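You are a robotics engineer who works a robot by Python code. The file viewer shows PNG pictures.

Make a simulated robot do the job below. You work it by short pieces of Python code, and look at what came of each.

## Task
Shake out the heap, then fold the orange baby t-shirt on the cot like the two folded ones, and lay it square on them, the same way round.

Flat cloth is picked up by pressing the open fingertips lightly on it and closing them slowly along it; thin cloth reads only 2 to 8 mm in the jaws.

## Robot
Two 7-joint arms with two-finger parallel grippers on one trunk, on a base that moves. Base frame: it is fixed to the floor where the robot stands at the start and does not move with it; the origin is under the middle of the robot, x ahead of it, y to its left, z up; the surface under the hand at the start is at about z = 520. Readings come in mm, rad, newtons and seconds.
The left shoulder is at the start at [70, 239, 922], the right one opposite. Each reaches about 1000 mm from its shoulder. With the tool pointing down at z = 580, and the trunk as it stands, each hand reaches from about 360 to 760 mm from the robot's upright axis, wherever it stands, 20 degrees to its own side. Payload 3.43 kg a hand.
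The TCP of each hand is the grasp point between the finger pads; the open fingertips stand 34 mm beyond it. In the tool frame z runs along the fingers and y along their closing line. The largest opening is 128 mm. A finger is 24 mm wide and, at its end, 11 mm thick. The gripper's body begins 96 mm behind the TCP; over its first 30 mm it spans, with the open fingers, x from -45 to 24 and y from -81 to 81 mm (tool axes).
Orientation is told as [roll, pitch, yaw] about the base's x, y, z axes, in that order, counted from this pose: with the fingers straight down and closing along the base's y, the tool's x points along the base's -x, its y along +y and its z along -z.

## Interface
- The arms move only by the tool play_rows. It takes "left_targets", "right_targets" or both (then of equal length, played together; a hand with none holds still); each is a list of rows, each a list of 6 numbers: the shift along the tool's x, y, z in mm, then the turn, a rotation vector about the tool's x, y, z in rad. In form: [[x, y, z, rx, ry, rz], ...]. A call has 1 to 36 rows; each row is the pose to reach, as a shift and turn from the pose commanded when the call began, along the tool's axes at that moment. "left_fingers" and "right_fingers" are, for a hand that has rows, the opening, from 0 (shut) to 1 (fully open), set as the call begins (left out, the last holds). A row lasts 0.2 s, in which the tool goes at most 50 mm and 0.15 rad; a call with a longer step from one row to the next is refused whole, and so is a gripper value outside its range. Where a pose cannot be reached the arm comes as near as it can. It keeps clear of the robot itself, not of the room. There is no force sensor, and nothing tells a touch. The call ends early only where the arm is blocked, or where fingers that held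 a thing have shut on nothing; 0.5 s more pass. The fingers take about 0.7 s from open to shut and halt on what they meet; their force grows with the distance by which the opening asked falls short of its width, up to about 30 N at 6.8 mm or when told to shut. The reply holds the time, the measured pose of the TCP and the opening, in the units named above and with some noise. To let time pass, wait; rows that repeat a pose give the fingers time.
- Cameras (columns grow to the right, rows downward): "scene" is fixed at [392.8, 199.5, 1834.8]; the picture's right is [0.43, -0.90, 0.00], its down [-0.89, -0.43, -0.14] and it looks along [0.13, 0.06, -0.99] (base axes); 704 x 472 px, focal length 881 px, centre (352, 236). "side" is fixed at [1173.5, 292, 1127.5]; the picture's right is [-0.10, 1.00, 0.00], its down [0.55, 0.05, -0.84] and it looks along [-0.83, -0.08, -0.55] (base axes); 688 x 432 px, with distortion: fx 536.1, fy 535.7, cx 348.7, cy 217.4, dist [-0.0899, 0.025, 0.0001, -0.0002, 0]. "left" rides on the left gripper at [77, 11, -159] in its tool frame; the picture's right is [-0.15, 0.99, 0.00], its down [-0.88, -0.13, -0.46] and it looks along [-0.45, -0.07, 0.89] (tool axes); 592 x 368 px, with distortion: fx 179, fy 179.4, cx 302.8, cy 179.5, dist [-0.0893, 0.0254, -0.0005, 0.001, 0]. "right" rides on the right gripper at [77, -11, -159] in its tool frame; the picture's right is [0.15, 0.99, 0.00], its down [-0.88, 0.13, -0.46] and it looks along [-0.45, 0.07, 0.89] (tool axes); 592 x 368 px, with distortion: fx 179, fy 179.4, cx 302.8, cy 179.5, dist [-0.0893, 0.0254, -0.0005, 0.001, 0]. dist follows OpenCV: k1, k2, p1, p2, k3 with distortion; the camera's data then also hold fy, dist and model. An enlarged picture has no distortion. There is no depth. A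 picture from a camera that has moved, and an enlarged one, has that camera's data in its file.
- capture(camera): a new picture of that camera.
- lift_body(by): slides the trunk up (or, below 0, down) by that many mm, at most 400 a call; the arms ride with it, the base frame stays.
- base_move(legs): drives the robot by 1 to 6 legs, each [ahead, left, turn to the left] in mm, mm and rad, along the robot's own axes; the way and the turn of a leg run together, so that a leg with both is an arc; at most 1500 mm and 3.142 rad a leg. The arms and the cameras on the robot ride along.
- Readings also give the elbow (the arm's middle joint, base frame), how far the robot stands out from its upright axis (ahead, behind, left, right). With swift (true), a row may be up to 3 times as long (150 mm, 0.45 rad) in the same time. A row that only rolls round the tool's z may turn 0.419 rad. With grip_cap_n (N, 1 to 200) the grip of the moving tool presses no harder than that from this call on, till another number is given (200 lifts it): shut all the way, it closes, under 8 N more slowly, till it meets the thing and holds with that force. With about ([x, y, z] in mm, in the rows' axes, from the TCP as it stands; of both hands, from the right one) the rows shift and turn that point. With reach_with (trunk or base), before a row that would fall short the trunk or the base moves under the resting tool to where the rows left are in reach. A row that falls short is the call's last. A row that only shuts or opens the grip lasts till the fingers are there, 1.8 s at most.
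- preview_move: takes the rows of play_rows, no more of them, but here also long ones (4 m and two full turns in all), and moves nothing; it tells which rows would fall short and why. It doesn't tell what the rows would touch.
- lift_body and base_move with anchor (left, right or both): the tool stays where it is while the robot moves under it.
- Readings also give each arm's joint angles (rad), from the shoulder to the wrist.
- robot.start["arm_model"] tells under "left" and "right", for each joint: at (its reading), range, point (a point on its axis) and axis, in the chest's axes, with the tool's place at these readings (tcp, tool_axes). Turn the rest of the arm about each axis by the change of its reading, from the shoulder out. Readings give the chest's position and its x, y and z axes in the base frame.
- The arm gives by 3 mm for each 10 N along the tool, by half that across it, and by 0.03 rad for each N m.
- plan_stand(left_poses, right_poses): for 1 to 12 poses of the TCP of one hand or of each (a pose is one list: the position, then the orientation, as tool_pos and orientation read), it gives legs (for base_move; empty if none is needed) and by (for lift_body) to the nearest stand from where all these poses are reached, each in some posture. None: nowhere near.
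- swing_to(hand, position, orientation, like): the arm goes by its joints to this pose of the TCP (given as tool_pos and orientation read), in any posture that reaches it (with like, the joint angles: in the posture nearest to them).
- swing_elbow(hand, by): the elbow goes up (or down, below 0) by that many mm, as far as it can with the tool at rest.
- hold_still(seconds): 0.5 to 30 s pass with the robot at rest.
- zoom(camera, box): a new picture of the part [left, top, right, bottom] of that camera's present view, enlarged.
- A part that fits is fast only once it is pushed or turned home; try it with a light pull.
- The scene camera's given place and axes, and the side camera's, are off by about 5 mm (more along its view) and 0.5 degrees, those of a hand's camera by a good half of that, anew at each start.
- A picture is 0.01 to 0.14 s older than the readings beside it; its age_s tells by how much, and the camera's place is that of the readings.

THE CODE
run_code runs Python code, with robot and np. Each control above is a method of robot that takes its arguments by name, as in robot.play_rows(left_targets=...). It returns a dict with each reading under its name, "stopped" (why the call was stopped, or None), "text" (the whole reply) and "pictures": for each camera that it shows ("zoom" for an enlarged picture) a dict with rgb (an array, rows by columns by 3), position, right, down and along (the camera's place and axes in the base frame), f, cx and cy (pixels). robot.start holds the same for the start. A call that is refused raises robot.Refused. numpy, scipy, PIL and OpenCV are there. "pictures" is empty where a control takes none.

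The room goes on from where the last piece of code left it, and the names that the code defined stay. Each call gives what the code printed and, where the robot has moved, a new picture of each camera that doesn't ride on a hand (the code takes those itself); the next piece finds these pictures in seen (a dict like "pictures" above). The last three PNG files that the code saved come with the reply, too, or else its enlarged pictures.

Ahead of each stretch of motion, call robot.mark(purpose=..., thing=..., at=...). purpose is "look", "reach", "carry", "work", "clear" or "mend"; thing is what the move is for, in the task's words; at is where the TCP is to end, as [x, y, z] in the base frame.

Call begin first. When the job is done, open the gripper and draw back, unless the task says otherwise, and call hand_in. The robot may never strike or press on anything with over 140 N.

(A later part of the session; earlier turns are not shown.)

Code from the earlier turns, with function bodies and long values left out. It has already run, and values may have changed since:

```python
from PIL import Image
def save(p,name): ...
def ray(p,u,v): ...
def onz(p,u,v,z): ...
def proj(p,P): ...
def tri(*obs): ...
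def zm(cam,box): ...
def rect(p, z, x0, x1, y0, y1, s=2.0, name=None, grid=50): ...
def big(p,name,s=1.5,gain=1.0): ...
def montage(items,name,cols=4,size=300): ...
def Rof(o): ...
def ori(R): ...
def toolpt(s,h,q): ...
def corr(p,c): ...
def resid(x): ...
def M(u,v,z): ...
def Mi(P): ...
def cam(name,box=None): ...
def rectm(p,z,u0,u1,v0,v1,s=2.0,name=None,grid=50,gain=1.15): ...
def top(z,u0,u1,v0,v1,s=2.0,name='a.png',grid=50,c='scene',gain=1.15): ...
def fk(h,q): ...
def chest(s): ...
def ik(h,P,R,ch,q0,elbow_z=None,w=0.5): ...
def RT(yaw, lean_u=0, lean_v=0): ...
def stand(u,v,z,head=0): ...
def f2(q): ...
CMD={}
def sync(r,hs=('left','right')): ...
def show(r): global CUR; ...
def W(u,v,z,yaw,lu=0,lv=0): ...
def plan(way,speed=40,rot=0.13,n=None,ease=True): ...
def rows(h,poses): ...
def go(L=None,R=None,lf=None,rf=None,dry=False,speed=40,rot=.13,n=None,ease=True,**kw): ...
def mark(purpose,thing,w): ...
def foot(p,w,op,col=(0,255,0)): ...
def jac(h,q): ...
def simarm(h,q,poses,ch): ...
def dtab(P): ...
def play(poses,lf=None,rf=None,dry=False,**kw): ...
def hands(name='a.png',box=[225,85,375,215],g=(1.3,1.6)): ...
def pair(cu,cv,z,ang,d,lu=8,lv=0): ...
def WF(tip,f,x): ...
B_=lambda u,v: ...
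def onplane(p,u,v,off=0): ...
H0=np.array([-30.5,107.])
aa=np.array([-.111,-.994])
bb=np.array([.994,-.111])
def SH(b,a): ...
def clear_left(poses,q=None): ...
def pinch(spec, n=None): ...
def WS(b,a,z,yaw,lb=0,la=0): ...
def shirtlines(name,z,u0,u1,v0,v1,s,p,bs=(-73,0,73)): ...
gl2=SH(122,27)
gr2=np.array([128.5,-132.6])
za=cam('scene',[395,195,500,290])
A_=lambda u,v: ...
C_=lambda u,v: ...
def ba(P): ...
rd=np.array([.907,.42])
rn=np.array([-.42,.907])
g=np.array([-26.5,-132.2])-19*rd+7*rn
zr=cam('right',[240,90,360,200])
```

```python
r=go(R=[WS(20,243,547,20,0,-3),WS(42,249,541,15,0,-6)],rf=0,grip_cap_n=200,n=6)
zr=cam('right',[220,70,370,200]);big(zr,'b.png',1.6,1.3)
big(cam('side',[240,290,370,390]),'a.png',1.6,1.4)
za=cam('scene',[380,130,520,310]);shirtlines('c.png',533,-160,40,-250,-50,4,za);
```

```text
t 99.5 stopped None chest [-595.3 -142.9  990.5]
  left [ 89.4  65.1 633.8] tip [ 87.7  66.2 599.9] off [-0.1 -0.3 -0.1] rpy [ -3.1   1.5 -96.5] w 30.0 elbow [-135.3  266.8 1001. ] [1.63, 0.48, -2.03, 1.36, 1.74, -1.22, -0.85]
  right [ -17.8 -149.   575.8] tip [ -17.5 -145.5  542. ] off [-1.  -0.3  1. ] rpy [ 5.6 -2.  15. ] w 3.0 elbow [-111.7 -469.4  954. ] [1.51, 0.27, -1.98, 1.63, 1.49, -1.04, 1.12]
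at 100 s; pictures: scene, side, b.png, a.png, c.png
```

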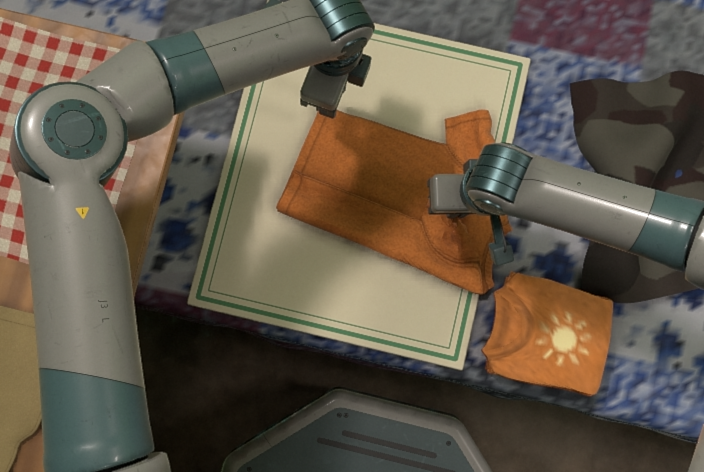

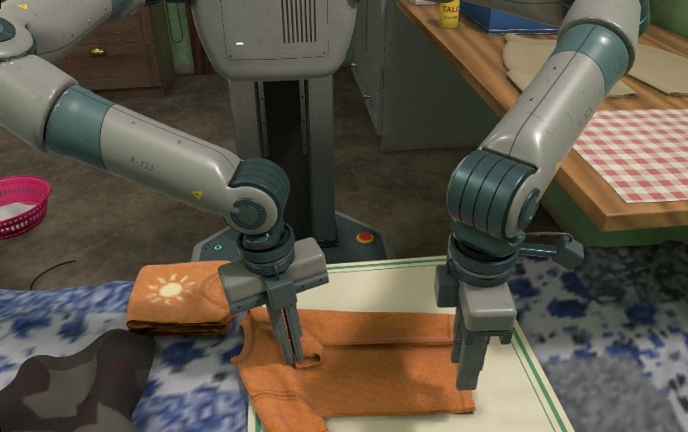

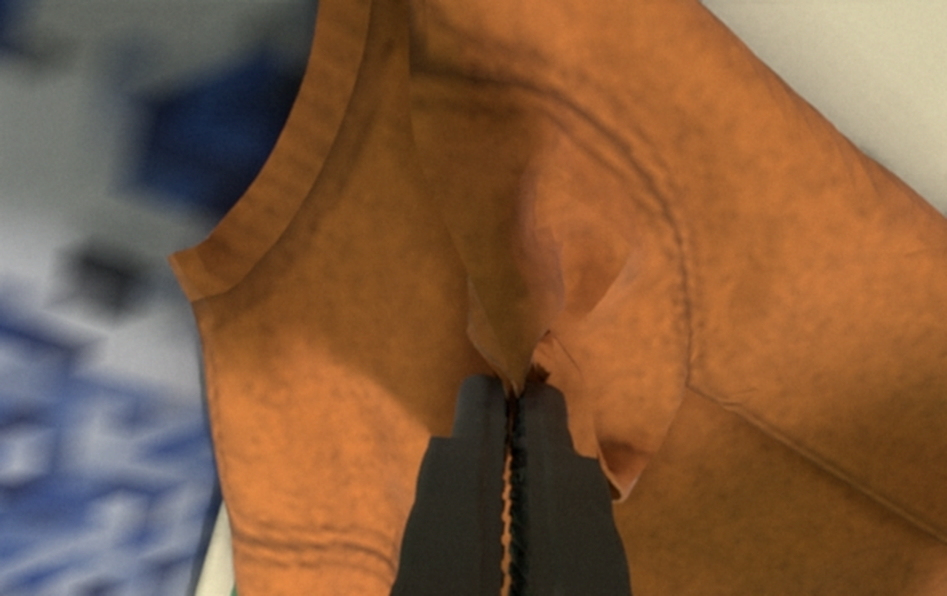

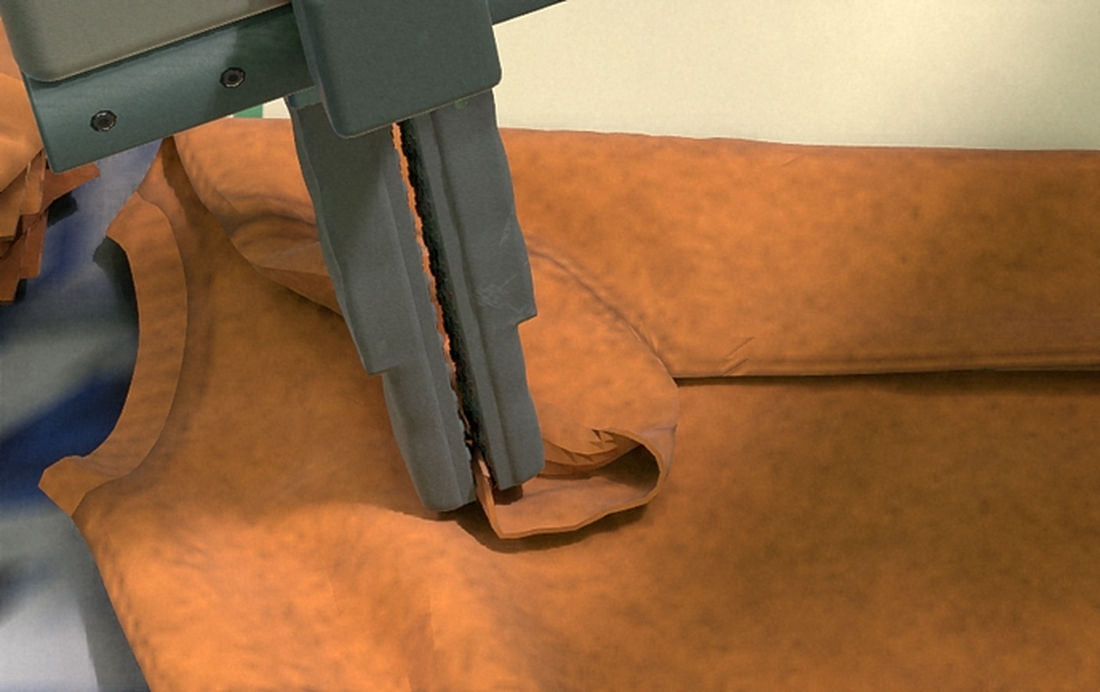

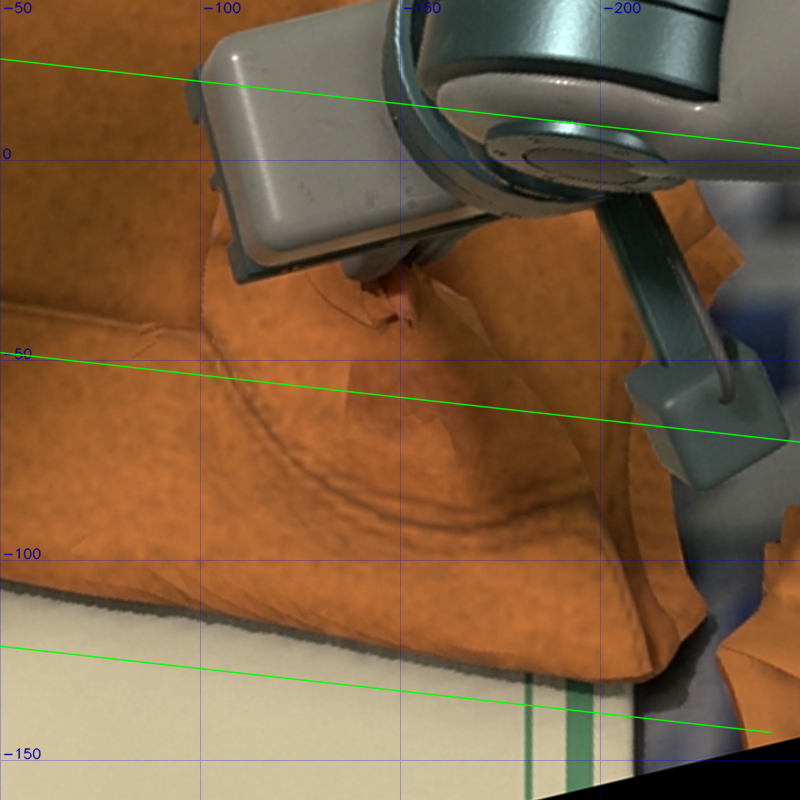

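```python
za=cam('scene',[220,80,540,360]);shirtlines('a.png',533,-220,170,-260,160,2.4,za)
zl=cam('left',[150,40,450,240]);shirtlines('b.png',533,-160,170,-10,160,3,zl);
```

```text
at 100 s; pictures: a.png, b.png
```

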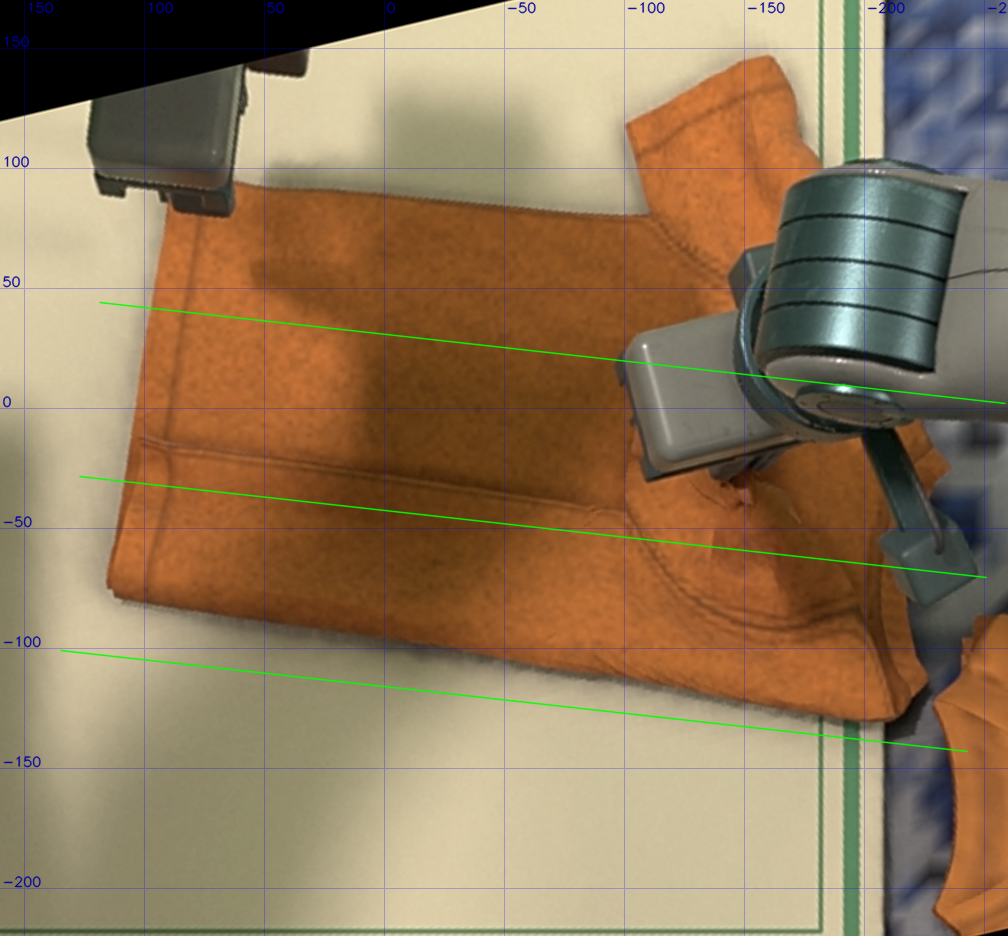

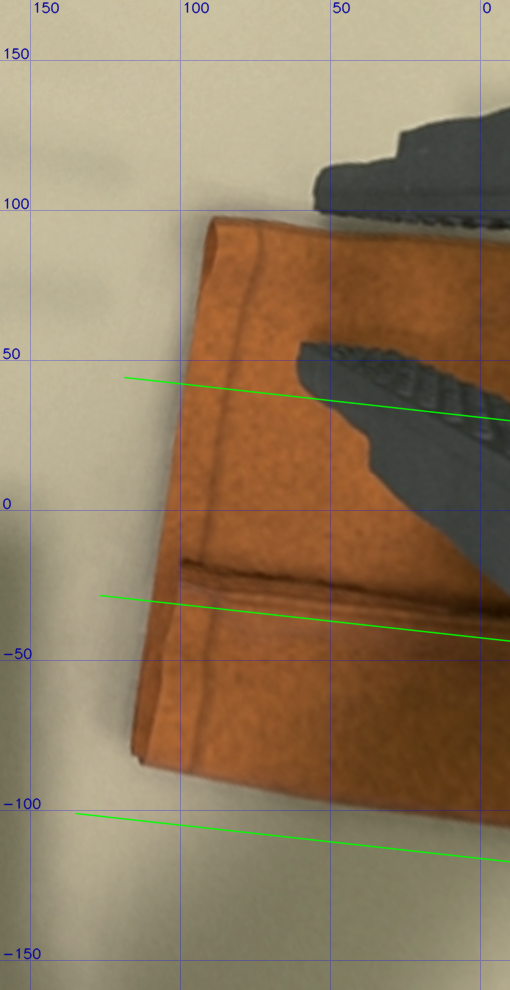

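```python
L=[WS(25,28,580,-96.4,-1,-2),WS(9,28,533.5,-96.4,0,-2)]
mark('mend','near side fold of the orange baby t-shirt',L[-1])
r=go(L=L,lf=30,speed=35)
zl=cam('left',[240,90,360,200]);big(zl,'b.png',1.6,1.5)
big(cam('side',[390,300,490,370]),'a.png',1.6,1.4)
```

```text
t 101.3 stopped None chest [-595.7 -142.6  989.7]
  left [-24.7  76.2 567.7] tip [-24.7  77.4 533.7] off [ 0.1 -0.8  0.2] rpy [ -0.3   2.  -96.5] w 30.0 elbow [-165.1  323.3  980. ] [1.59, 0.62, -2.12, 1.79, 1.44, -1.07, -0.48]
  right [ -17.6 -149.1  575.6] tip [ -17.2 -145.5  541.8] off [-0.8 -0.4  0.8] rpy [ 5.6 -2.1 15. ] w 3.0 elbow [-111.7 -469.4  953. ] [1.51, 0.27, -1.98, 1.63, 1.49, -1.04, 1.12]
at 101 s; pictures: scene, side, b.png, a.png
```

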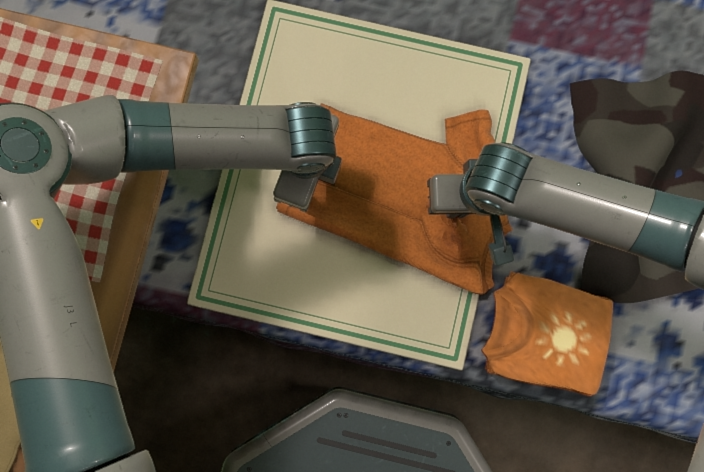

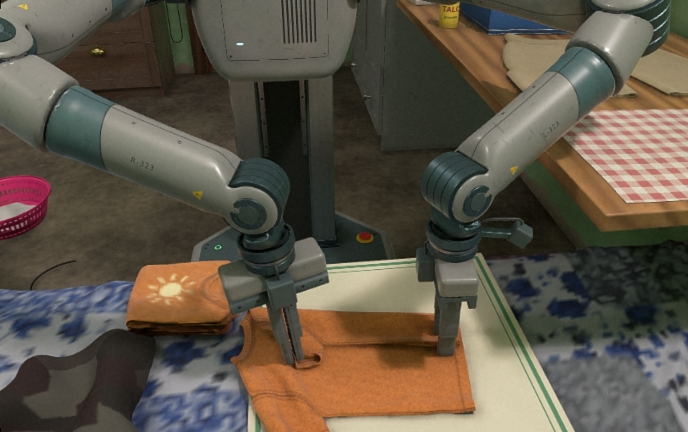

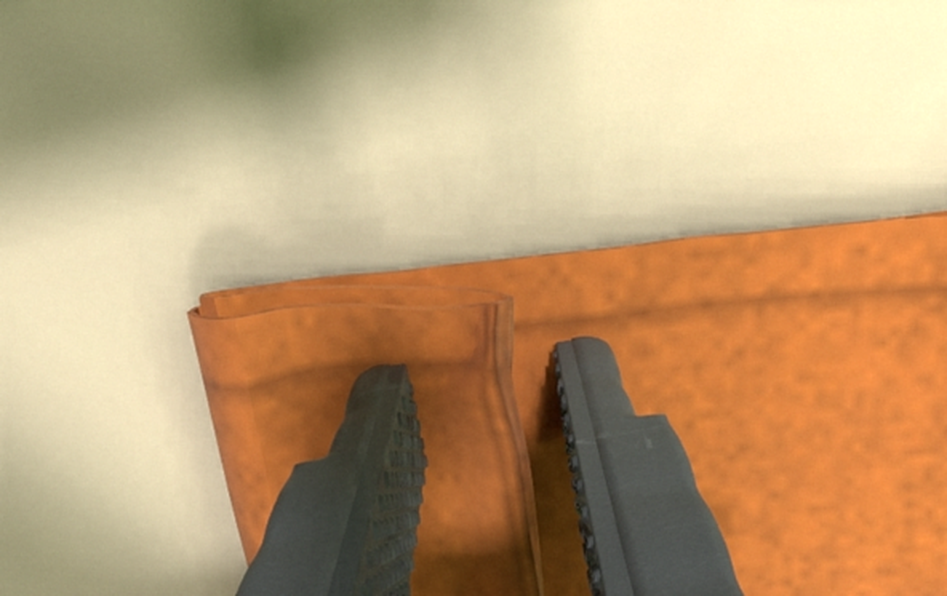

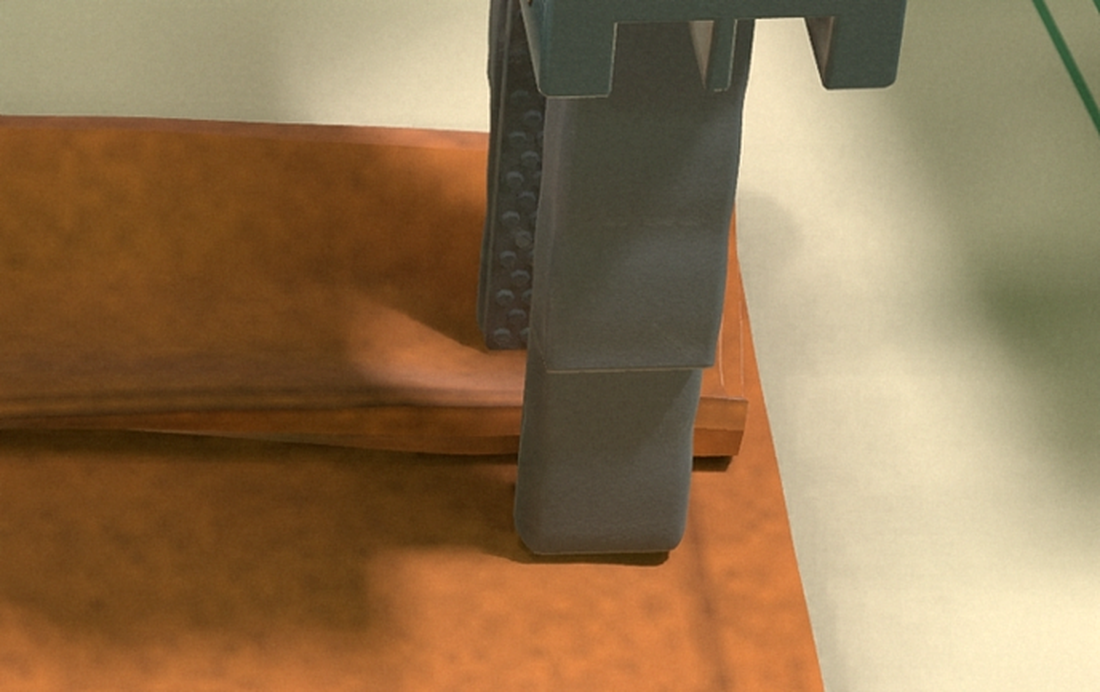

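```python
r=pinch({'left':([*(-13*bb),0],26)})
zl=cam('left',[240,90,360,200]);big(zl,'b.png',1.3,1.5)
```

```text
t 103.7 stopped None chest [-595.7 -142.6  990.5]
  left [-37.3  78.3 567.6] tip [-37.4  79.4 533.6] off [ 0.4 -0.1  0.1] rpy [ -0.2   1.8 -96.5] w 2.7 elbow [-168.2  328.   984. ] [1.6, 0.64, -2.14, 1.83, 1.42, -1.06, -0.45]
  right [ -17.7 -149.   575.5] tip [ -17.3 -145.5  541.7] off [-0.9 -0.3  0.7] rpy [ 5.6 -2.1 15. ] w 3.0 elbow [-111.7 -469.4  953. ] [1.51, 0.27, -1.98, 1.63, 1.49, -1.04, 1.12]
at 104 s; pictures: scene, side, b.png
```

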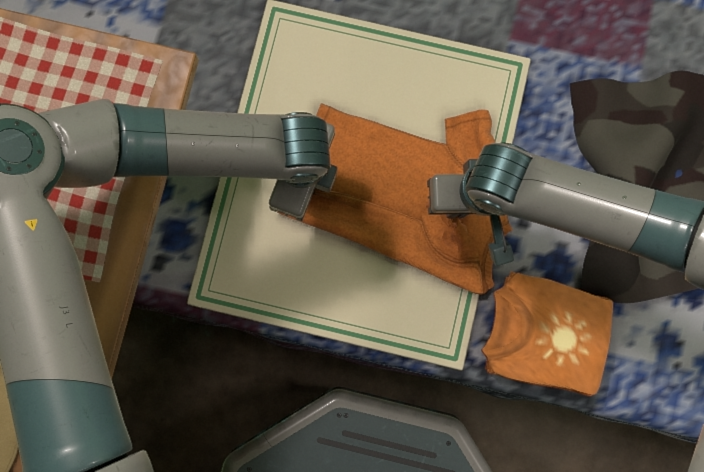

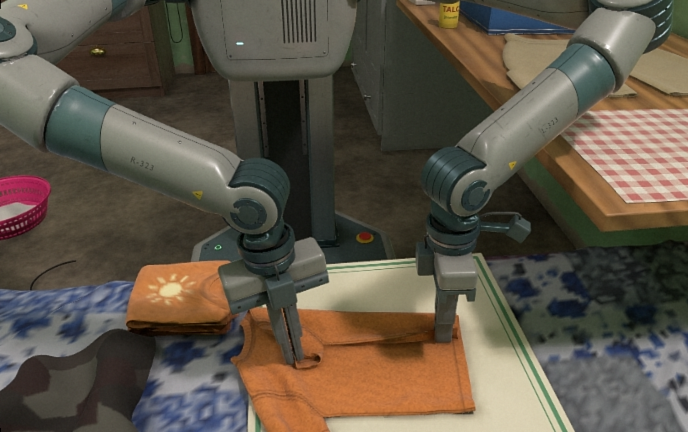

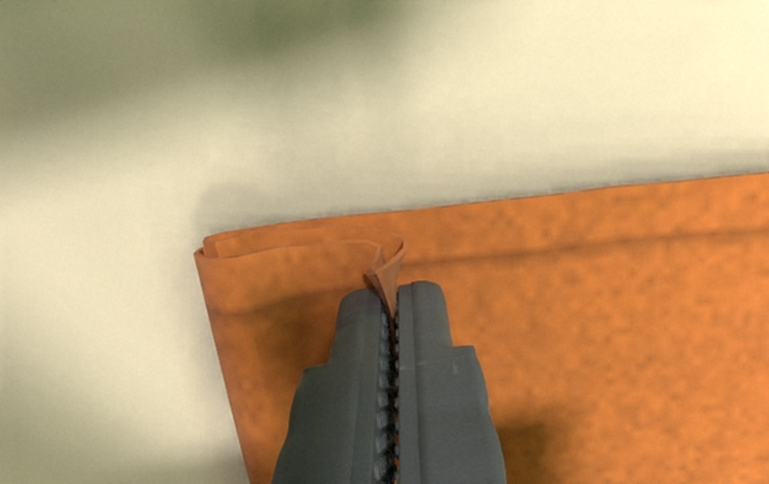

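```python
L=[WS(-22,26,552,-96.4,-2,-3),WS(-50,23,553,-96.4,-6,-4),WS(-47,23,539,-96.4,-15,-4)]
R=[WS(18,246,570,18,0,-6),WS(-22,242,584,22,0,-8),WS(12,240,544,20,-4,-12)]
r=go(L=L,R=R,lf=0,rf=0,grip_cap_n=200,speed=16)
za=cam('scene',[220,80,540,360]);shirtlines('a.png',533,-220,170,-260,160,2.4,za)
big(cam('side',[220,270,500,400]),'b.png',1.8,1.4)
hands('c.png',box=[190,50,410,230],g=(1.5,1.2))
```

```text
t 106.5 stopped None chest [-595.7 -142.8  991. ]
  left [-71.2  85.6 572. ] tip [-79.7  88.9 539.2] off [ 0.1 -0.4  0.2] rpy [-15.1   3.8 -96.9] w 2.3 elbow [-158.4  311.6  981. ] [1.59, 0.6, -2.14, 1.74, 1.69, -1.22, -0.61]
  right [ -44.6 -140.8  578.1] tip [ -46.2 -133.6  544.9] off [-1.  -0.6  0.9] rpy [12.4 -1.6 19.7] w 3.0 elbow [-118.7 -492.5  942. ] [1.48, 0.32, -1.94, 1.7, 1.52, -0.98, 1.02]
at 107 s; pictures: scene, side, a.png, b.png, c.png
```

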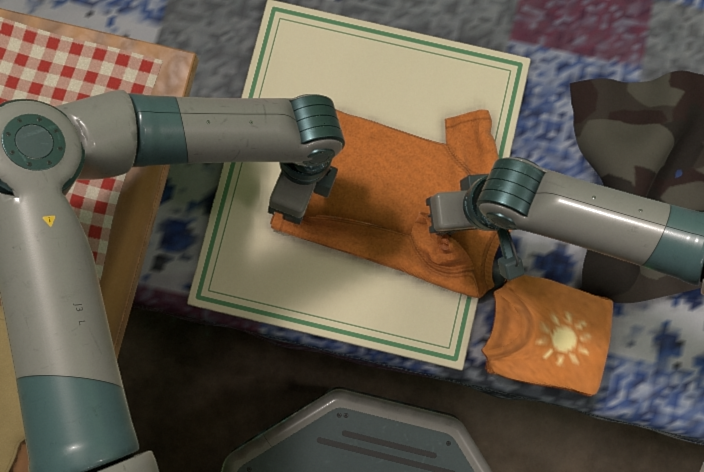

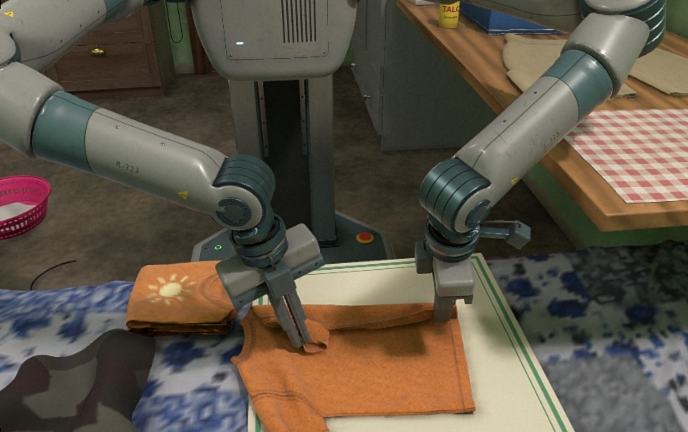

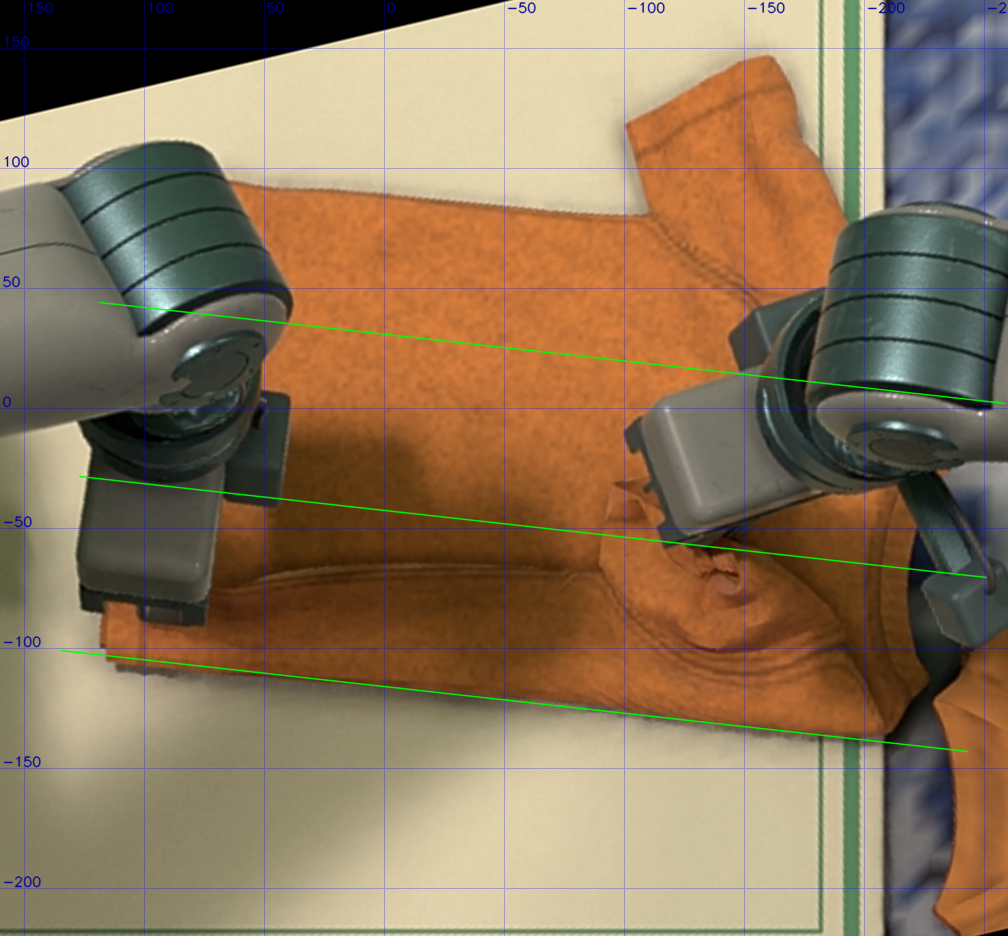

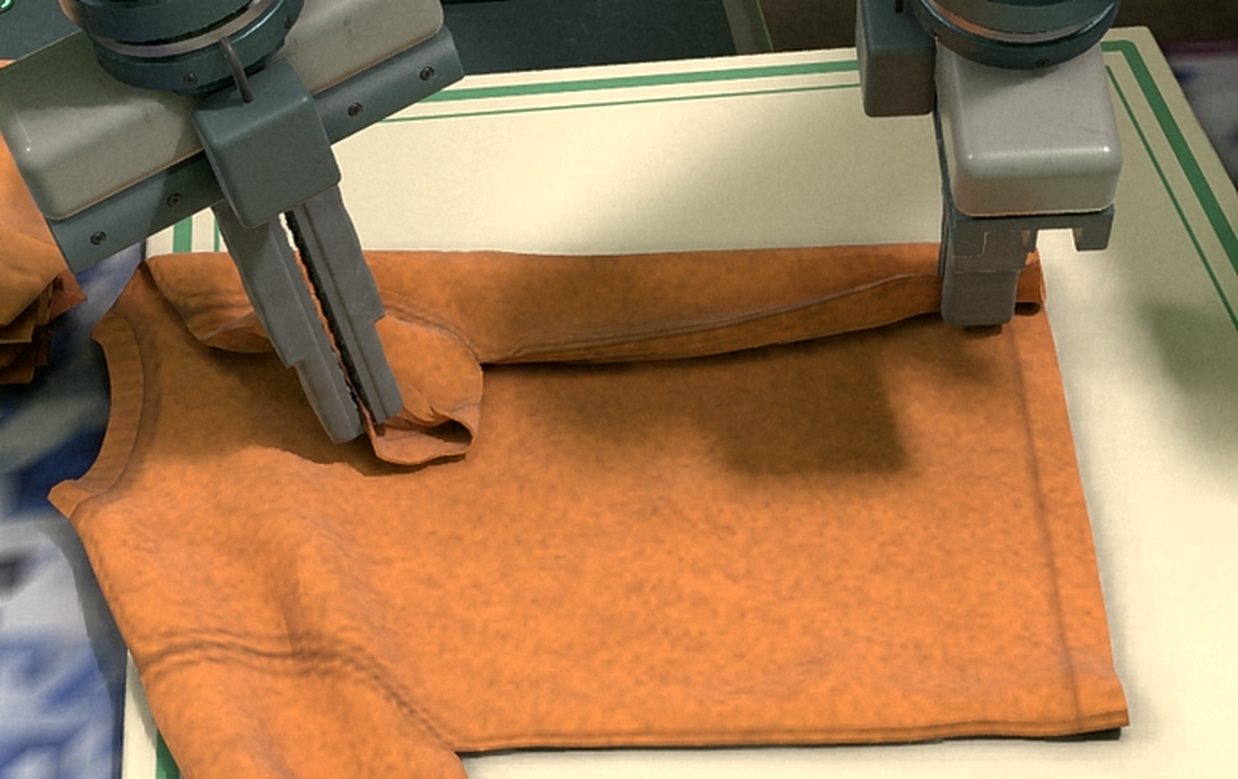

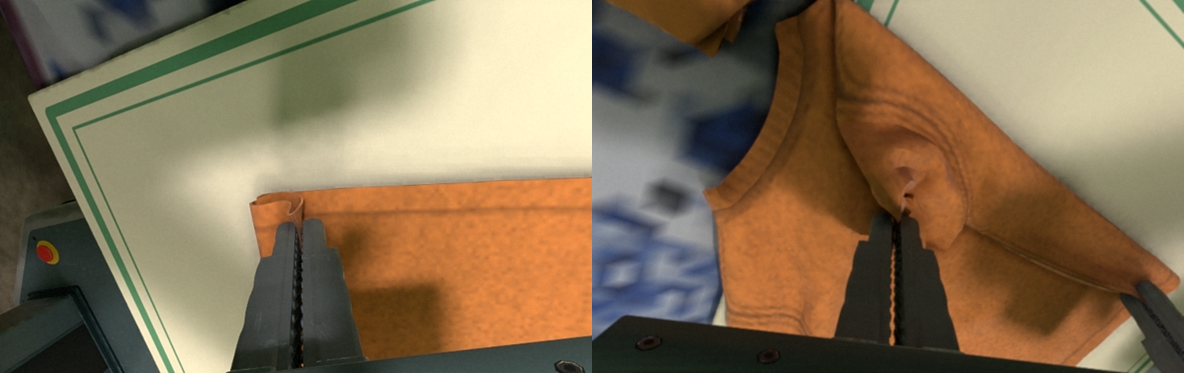

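```python
L=[WS(-43,23,543,-96.4,-17,-4),WS(-28,23,582,-96.4,-16,-4),WS(70,25,615,-96.4,-8,-2),W(*gl2,580,-96.4,-4,2)]
R=[WS(14,242,550,20,-4,-12),WS(22,252,595,30,-4,-10),W(70,-145,625,80,-3,3),W(*gr2,580,115.4,-3,-1.5)]
pl=plan({'left':L,'right':R},speed=42,rot=.14)
pl={h:[CMD[h]]+p for h,p in pl.items()}
mark('reach','far side of the orange baby t-shirt',W(*gr2,528,115))
r=play(pl,lf=30,rf=30)
za=cam('scene',[220,80,540,360]);shirtlines('a.png',533,-220,170,-260,160,2.4,za)
zl=cam('left',[150,40,450,240]);zr=cam('right',[150,40,480,240])
a=shirtlines(None,531,-160,170,-10,160,3,zl);b=shirtlines(None,531,-160,170,-260,-60,3,zr)
Image.fromarray(np.hstack([a,b])).save('b.png')
za=cam('scene',[395,195,500,290]);big(za,'c.png',1.4,1.5)
```

```text
t 115.5 stopped None chest [-595.2 -142.5  991.6]
  left [ 90.1  64.7 613.4] tip [ 87.7  66.  579.5] off [ 0.  -0.7 -0.5] rpy [ -4.4   1.6 -96.4] w 30.4 elbow [-132.1  257.9  988. ] [1.6, 0.46, -2.04, 1.31, 1.75, -1.22, -0.88]
  right [ 130.1 -131.6  614.4] tip [ 128.4 -132.6  580.5] off [-0.2  0.1  0.5] rpy [  3.2   0.2 115.4] w 30.0 elbow [-106.6 -344.8  941. ] [1.47, -0.02, -1.85, 0.82, 1.71, -1.35, -1.19]
at 115 s; pictures: scene, side, a.png, b.png, c.png
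```

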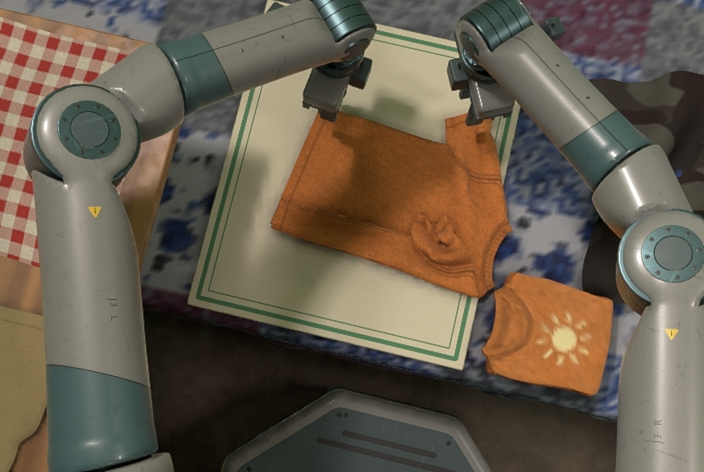

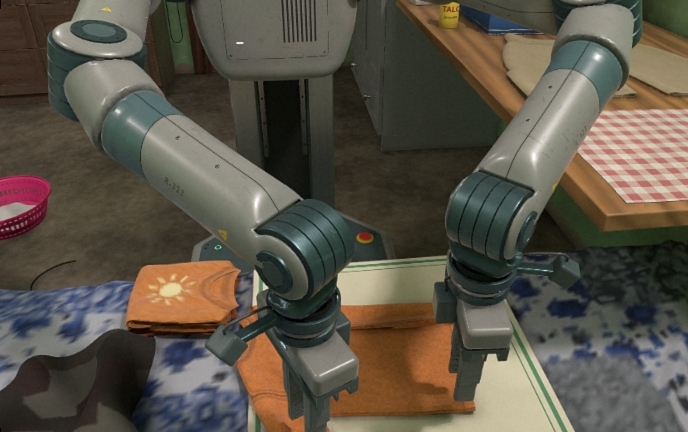

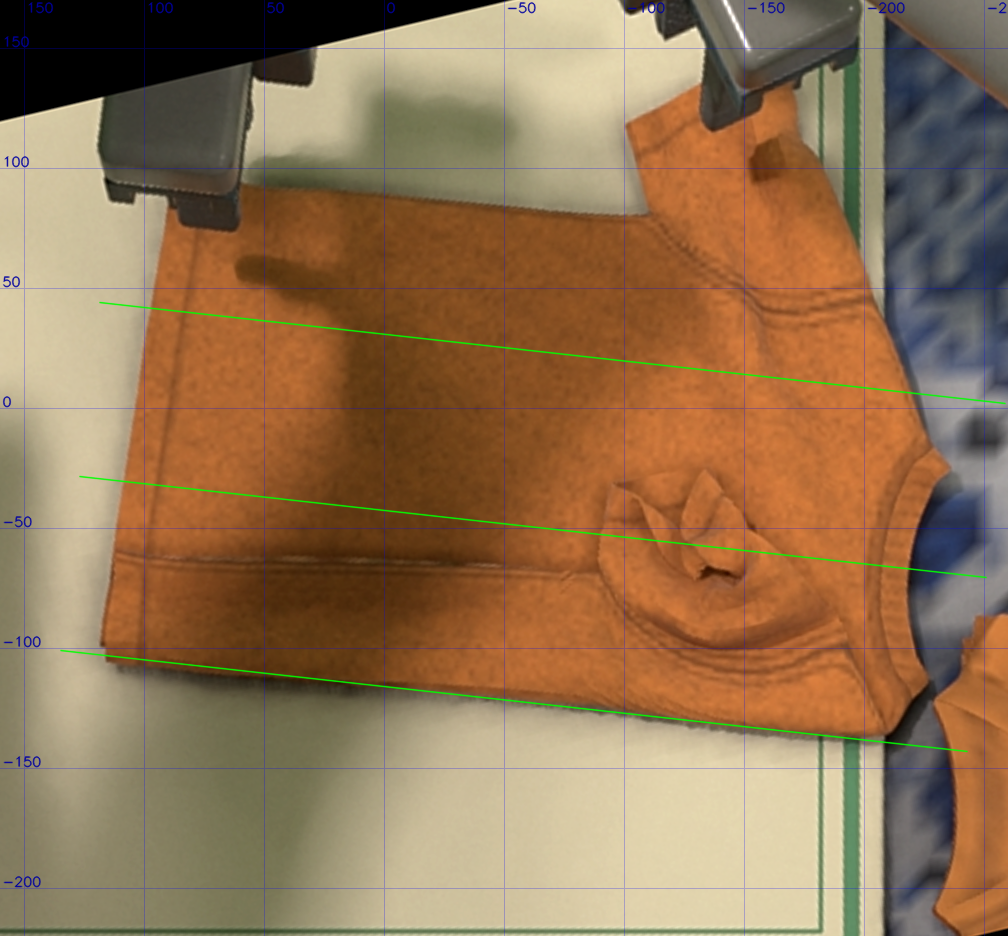

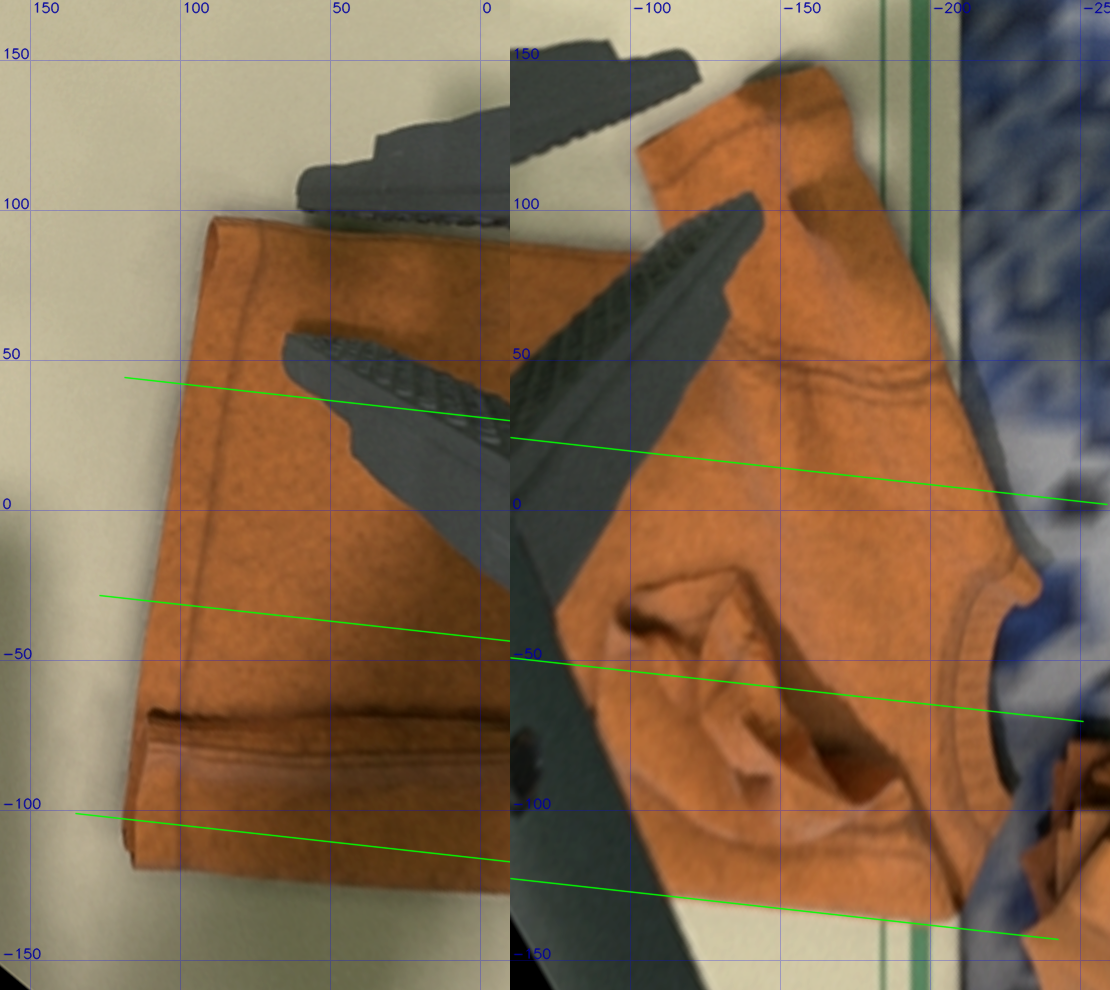

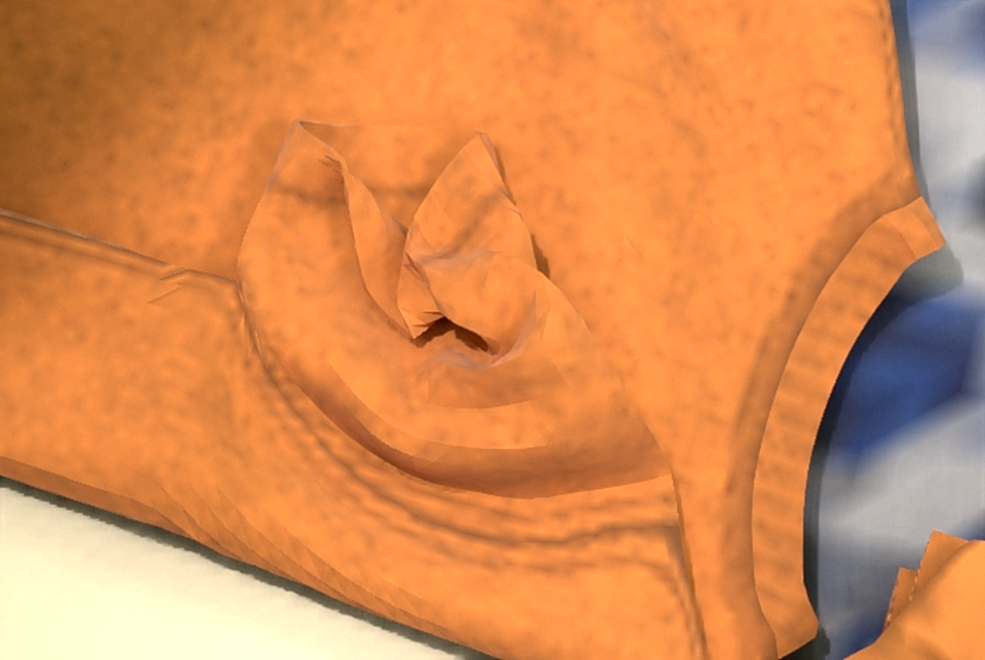

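```python
q=proj(cam('right'),M(-60,-140,540))[0];print(q)
zr=cam('right',[int(q[0]-45),int(q[1]-31),int(q[0]+45),int(q[1]+31)]);big(zr,'b.png',2.2,1.7)
za=cam('scene',[400,200,480,279]);big(za,'a.png',2,1.5)
```

```text
[396.5 206.6]
at 115 s; pictures: b.png, a.png
```

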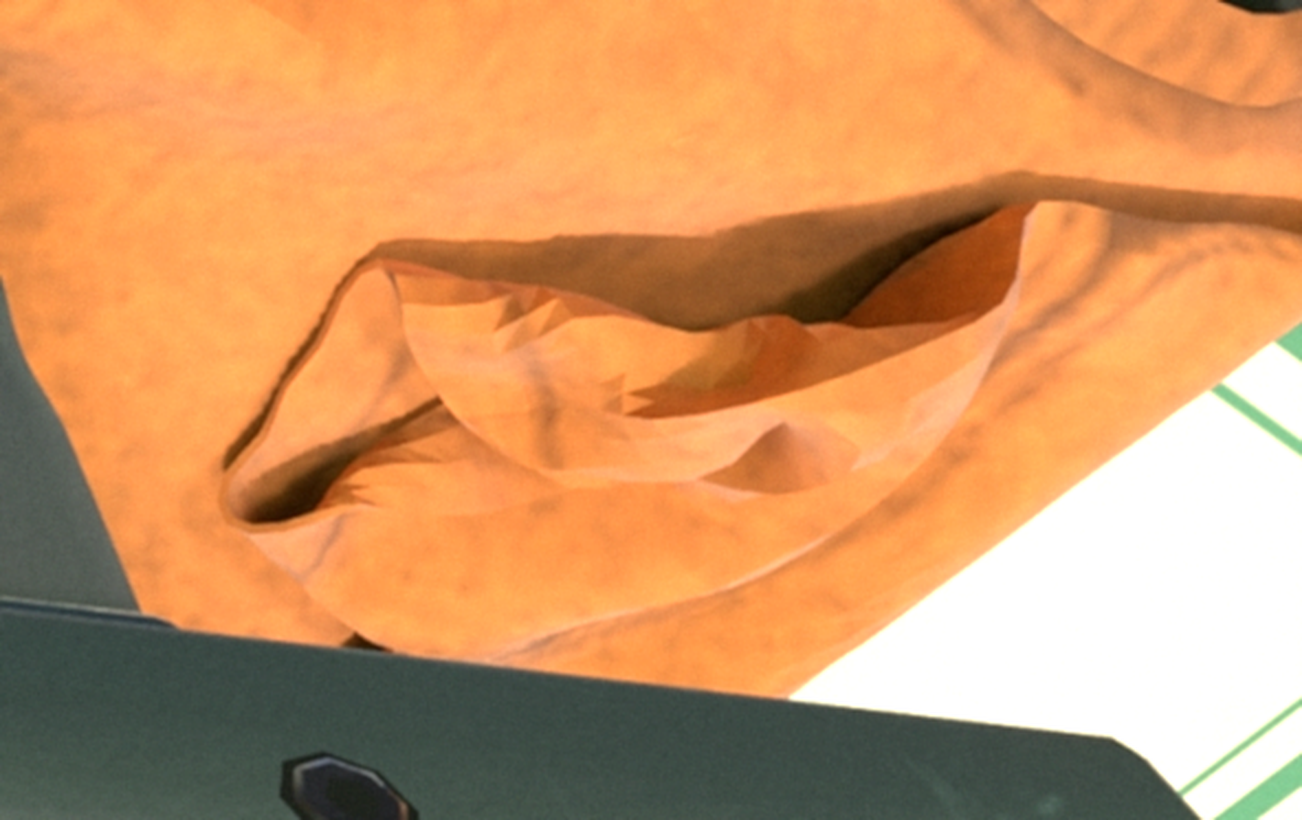

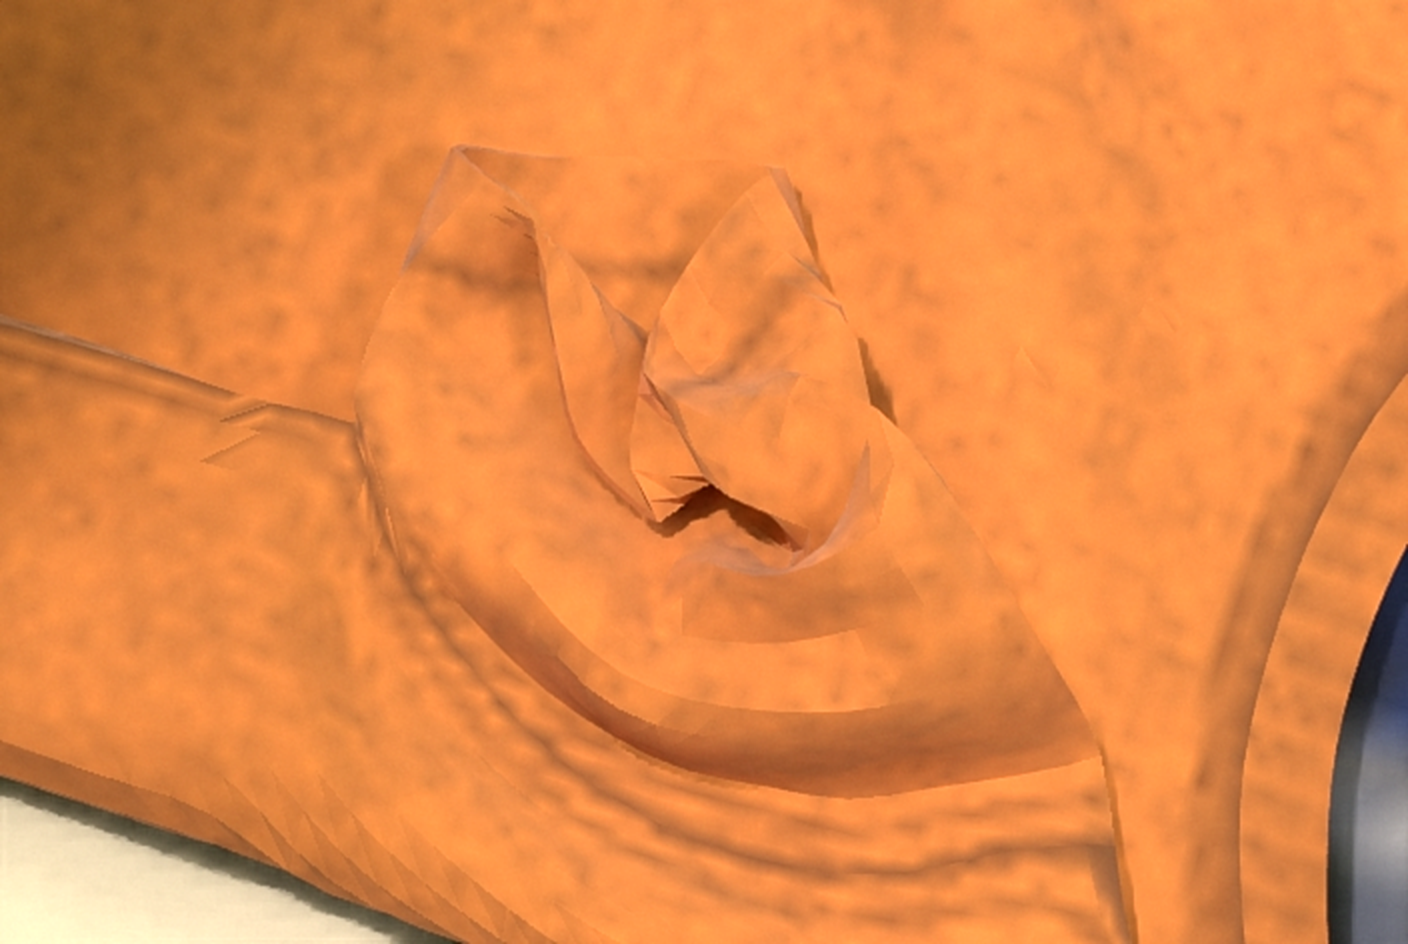

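```python
A_=lambda u,v:(za,u/2,v/2);C_=lambda u,v:(zr,u/2.2,v/2.2)
for n,obs in[('cuff top',[A_(775,170),C_(382,262)]),('cuff under',[A_(458,148),C_(226,495)]),('peak',[A_(790,568),C_(783,425)]),('V apex',[A_(660,525),C_(700,482)]),('ridge',[A_(872,405),C_(760,318)]),('kink',[A_(1100,750),C_(1035,203)]),('armpit',[A_(356,422),C_(352,633)]),('mid',[A_(648,375),C_(560,478)]),('mid2',[A_(795,373),C_(622,413)])]:
    P,e=tri(*obs);print(n,Mi(P),ba(Mi(P)),e)
```

```text
cuff top [ -24.1 -135.1  528.2] [ 33.2 240. ] [0.3, 0.3]
cuff under [-31.1 -95.9 530.2] [ 21.9 201.8] [0.6, 0.6]
peak [ -75.4 -147.8  543.4] [-16.3 258.3] [1.3, 1.3]
V apex [ -74.2 -133.1  541.9] [-16.8 243.6] [3.4, 3.4]
ridge [ -54.3 -155.6  547.7] [  5.5 263.7] [4.0, 4.0]
kink [ -87.  -189.4  534. ] [-23.3 300.9] [0.1, 0.1]
armpit [-66.8 -88.9 528.8] [-14.3 198.8] [2.0, 2.0]
mid [ -56.1 -125.7  543.3] [  0.4 234.2] [1.6, 1.6]
mid2 [ -51.7 -140.8  547.4] [  6.4 248.6] [0.8, 0.8]
at 115 s; pictures: none, as the robot has not moved
```

```python
g=np.array([-44.,-118.3])
mark('mend','puckered sleeve of the orange baby t-shirt',W(*g,533,10))
r=go(R=[W(30,-125,595,50),W(*g,570,12),W(*g,532.5,10)],rf=22,speed=40,rot=.14)
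zr=cam('right',[240,90,360,200]);big(zr,'b.png',1.6,1.3)
big(cam('side',[250,290,370,380]),'a.png',1.6,1.4)
```

```text
t 120.2 stopped None chest [-595.6 -142.6  992.5]
  left [ 90.4  65.1 613.2] tip [ 87.9  66.3 579.3] off [ 0.3 -0.3 -0.7] rpy [ -4.4   1.6 -96.4] w 30.4 elbow [-132.1  257.9  987. ] [1.59, 0.46, -2.03, 1.3, 1.74, -1.22, -0.88]
  right [ -44.1 -118.5  566.8] tip [ -44.1 -118.6  532.8] off [-0.1 -0.2  0.3] rpy [-0.1  0.1 10.2] w 22.0 elbow [-104.6 -416.8  955. ] [1.52, 0.14, -2.02, 1.61, 1.49, -1.12, 1.32]
at 120 s; pictures: scene, side, b.png, a.png
```

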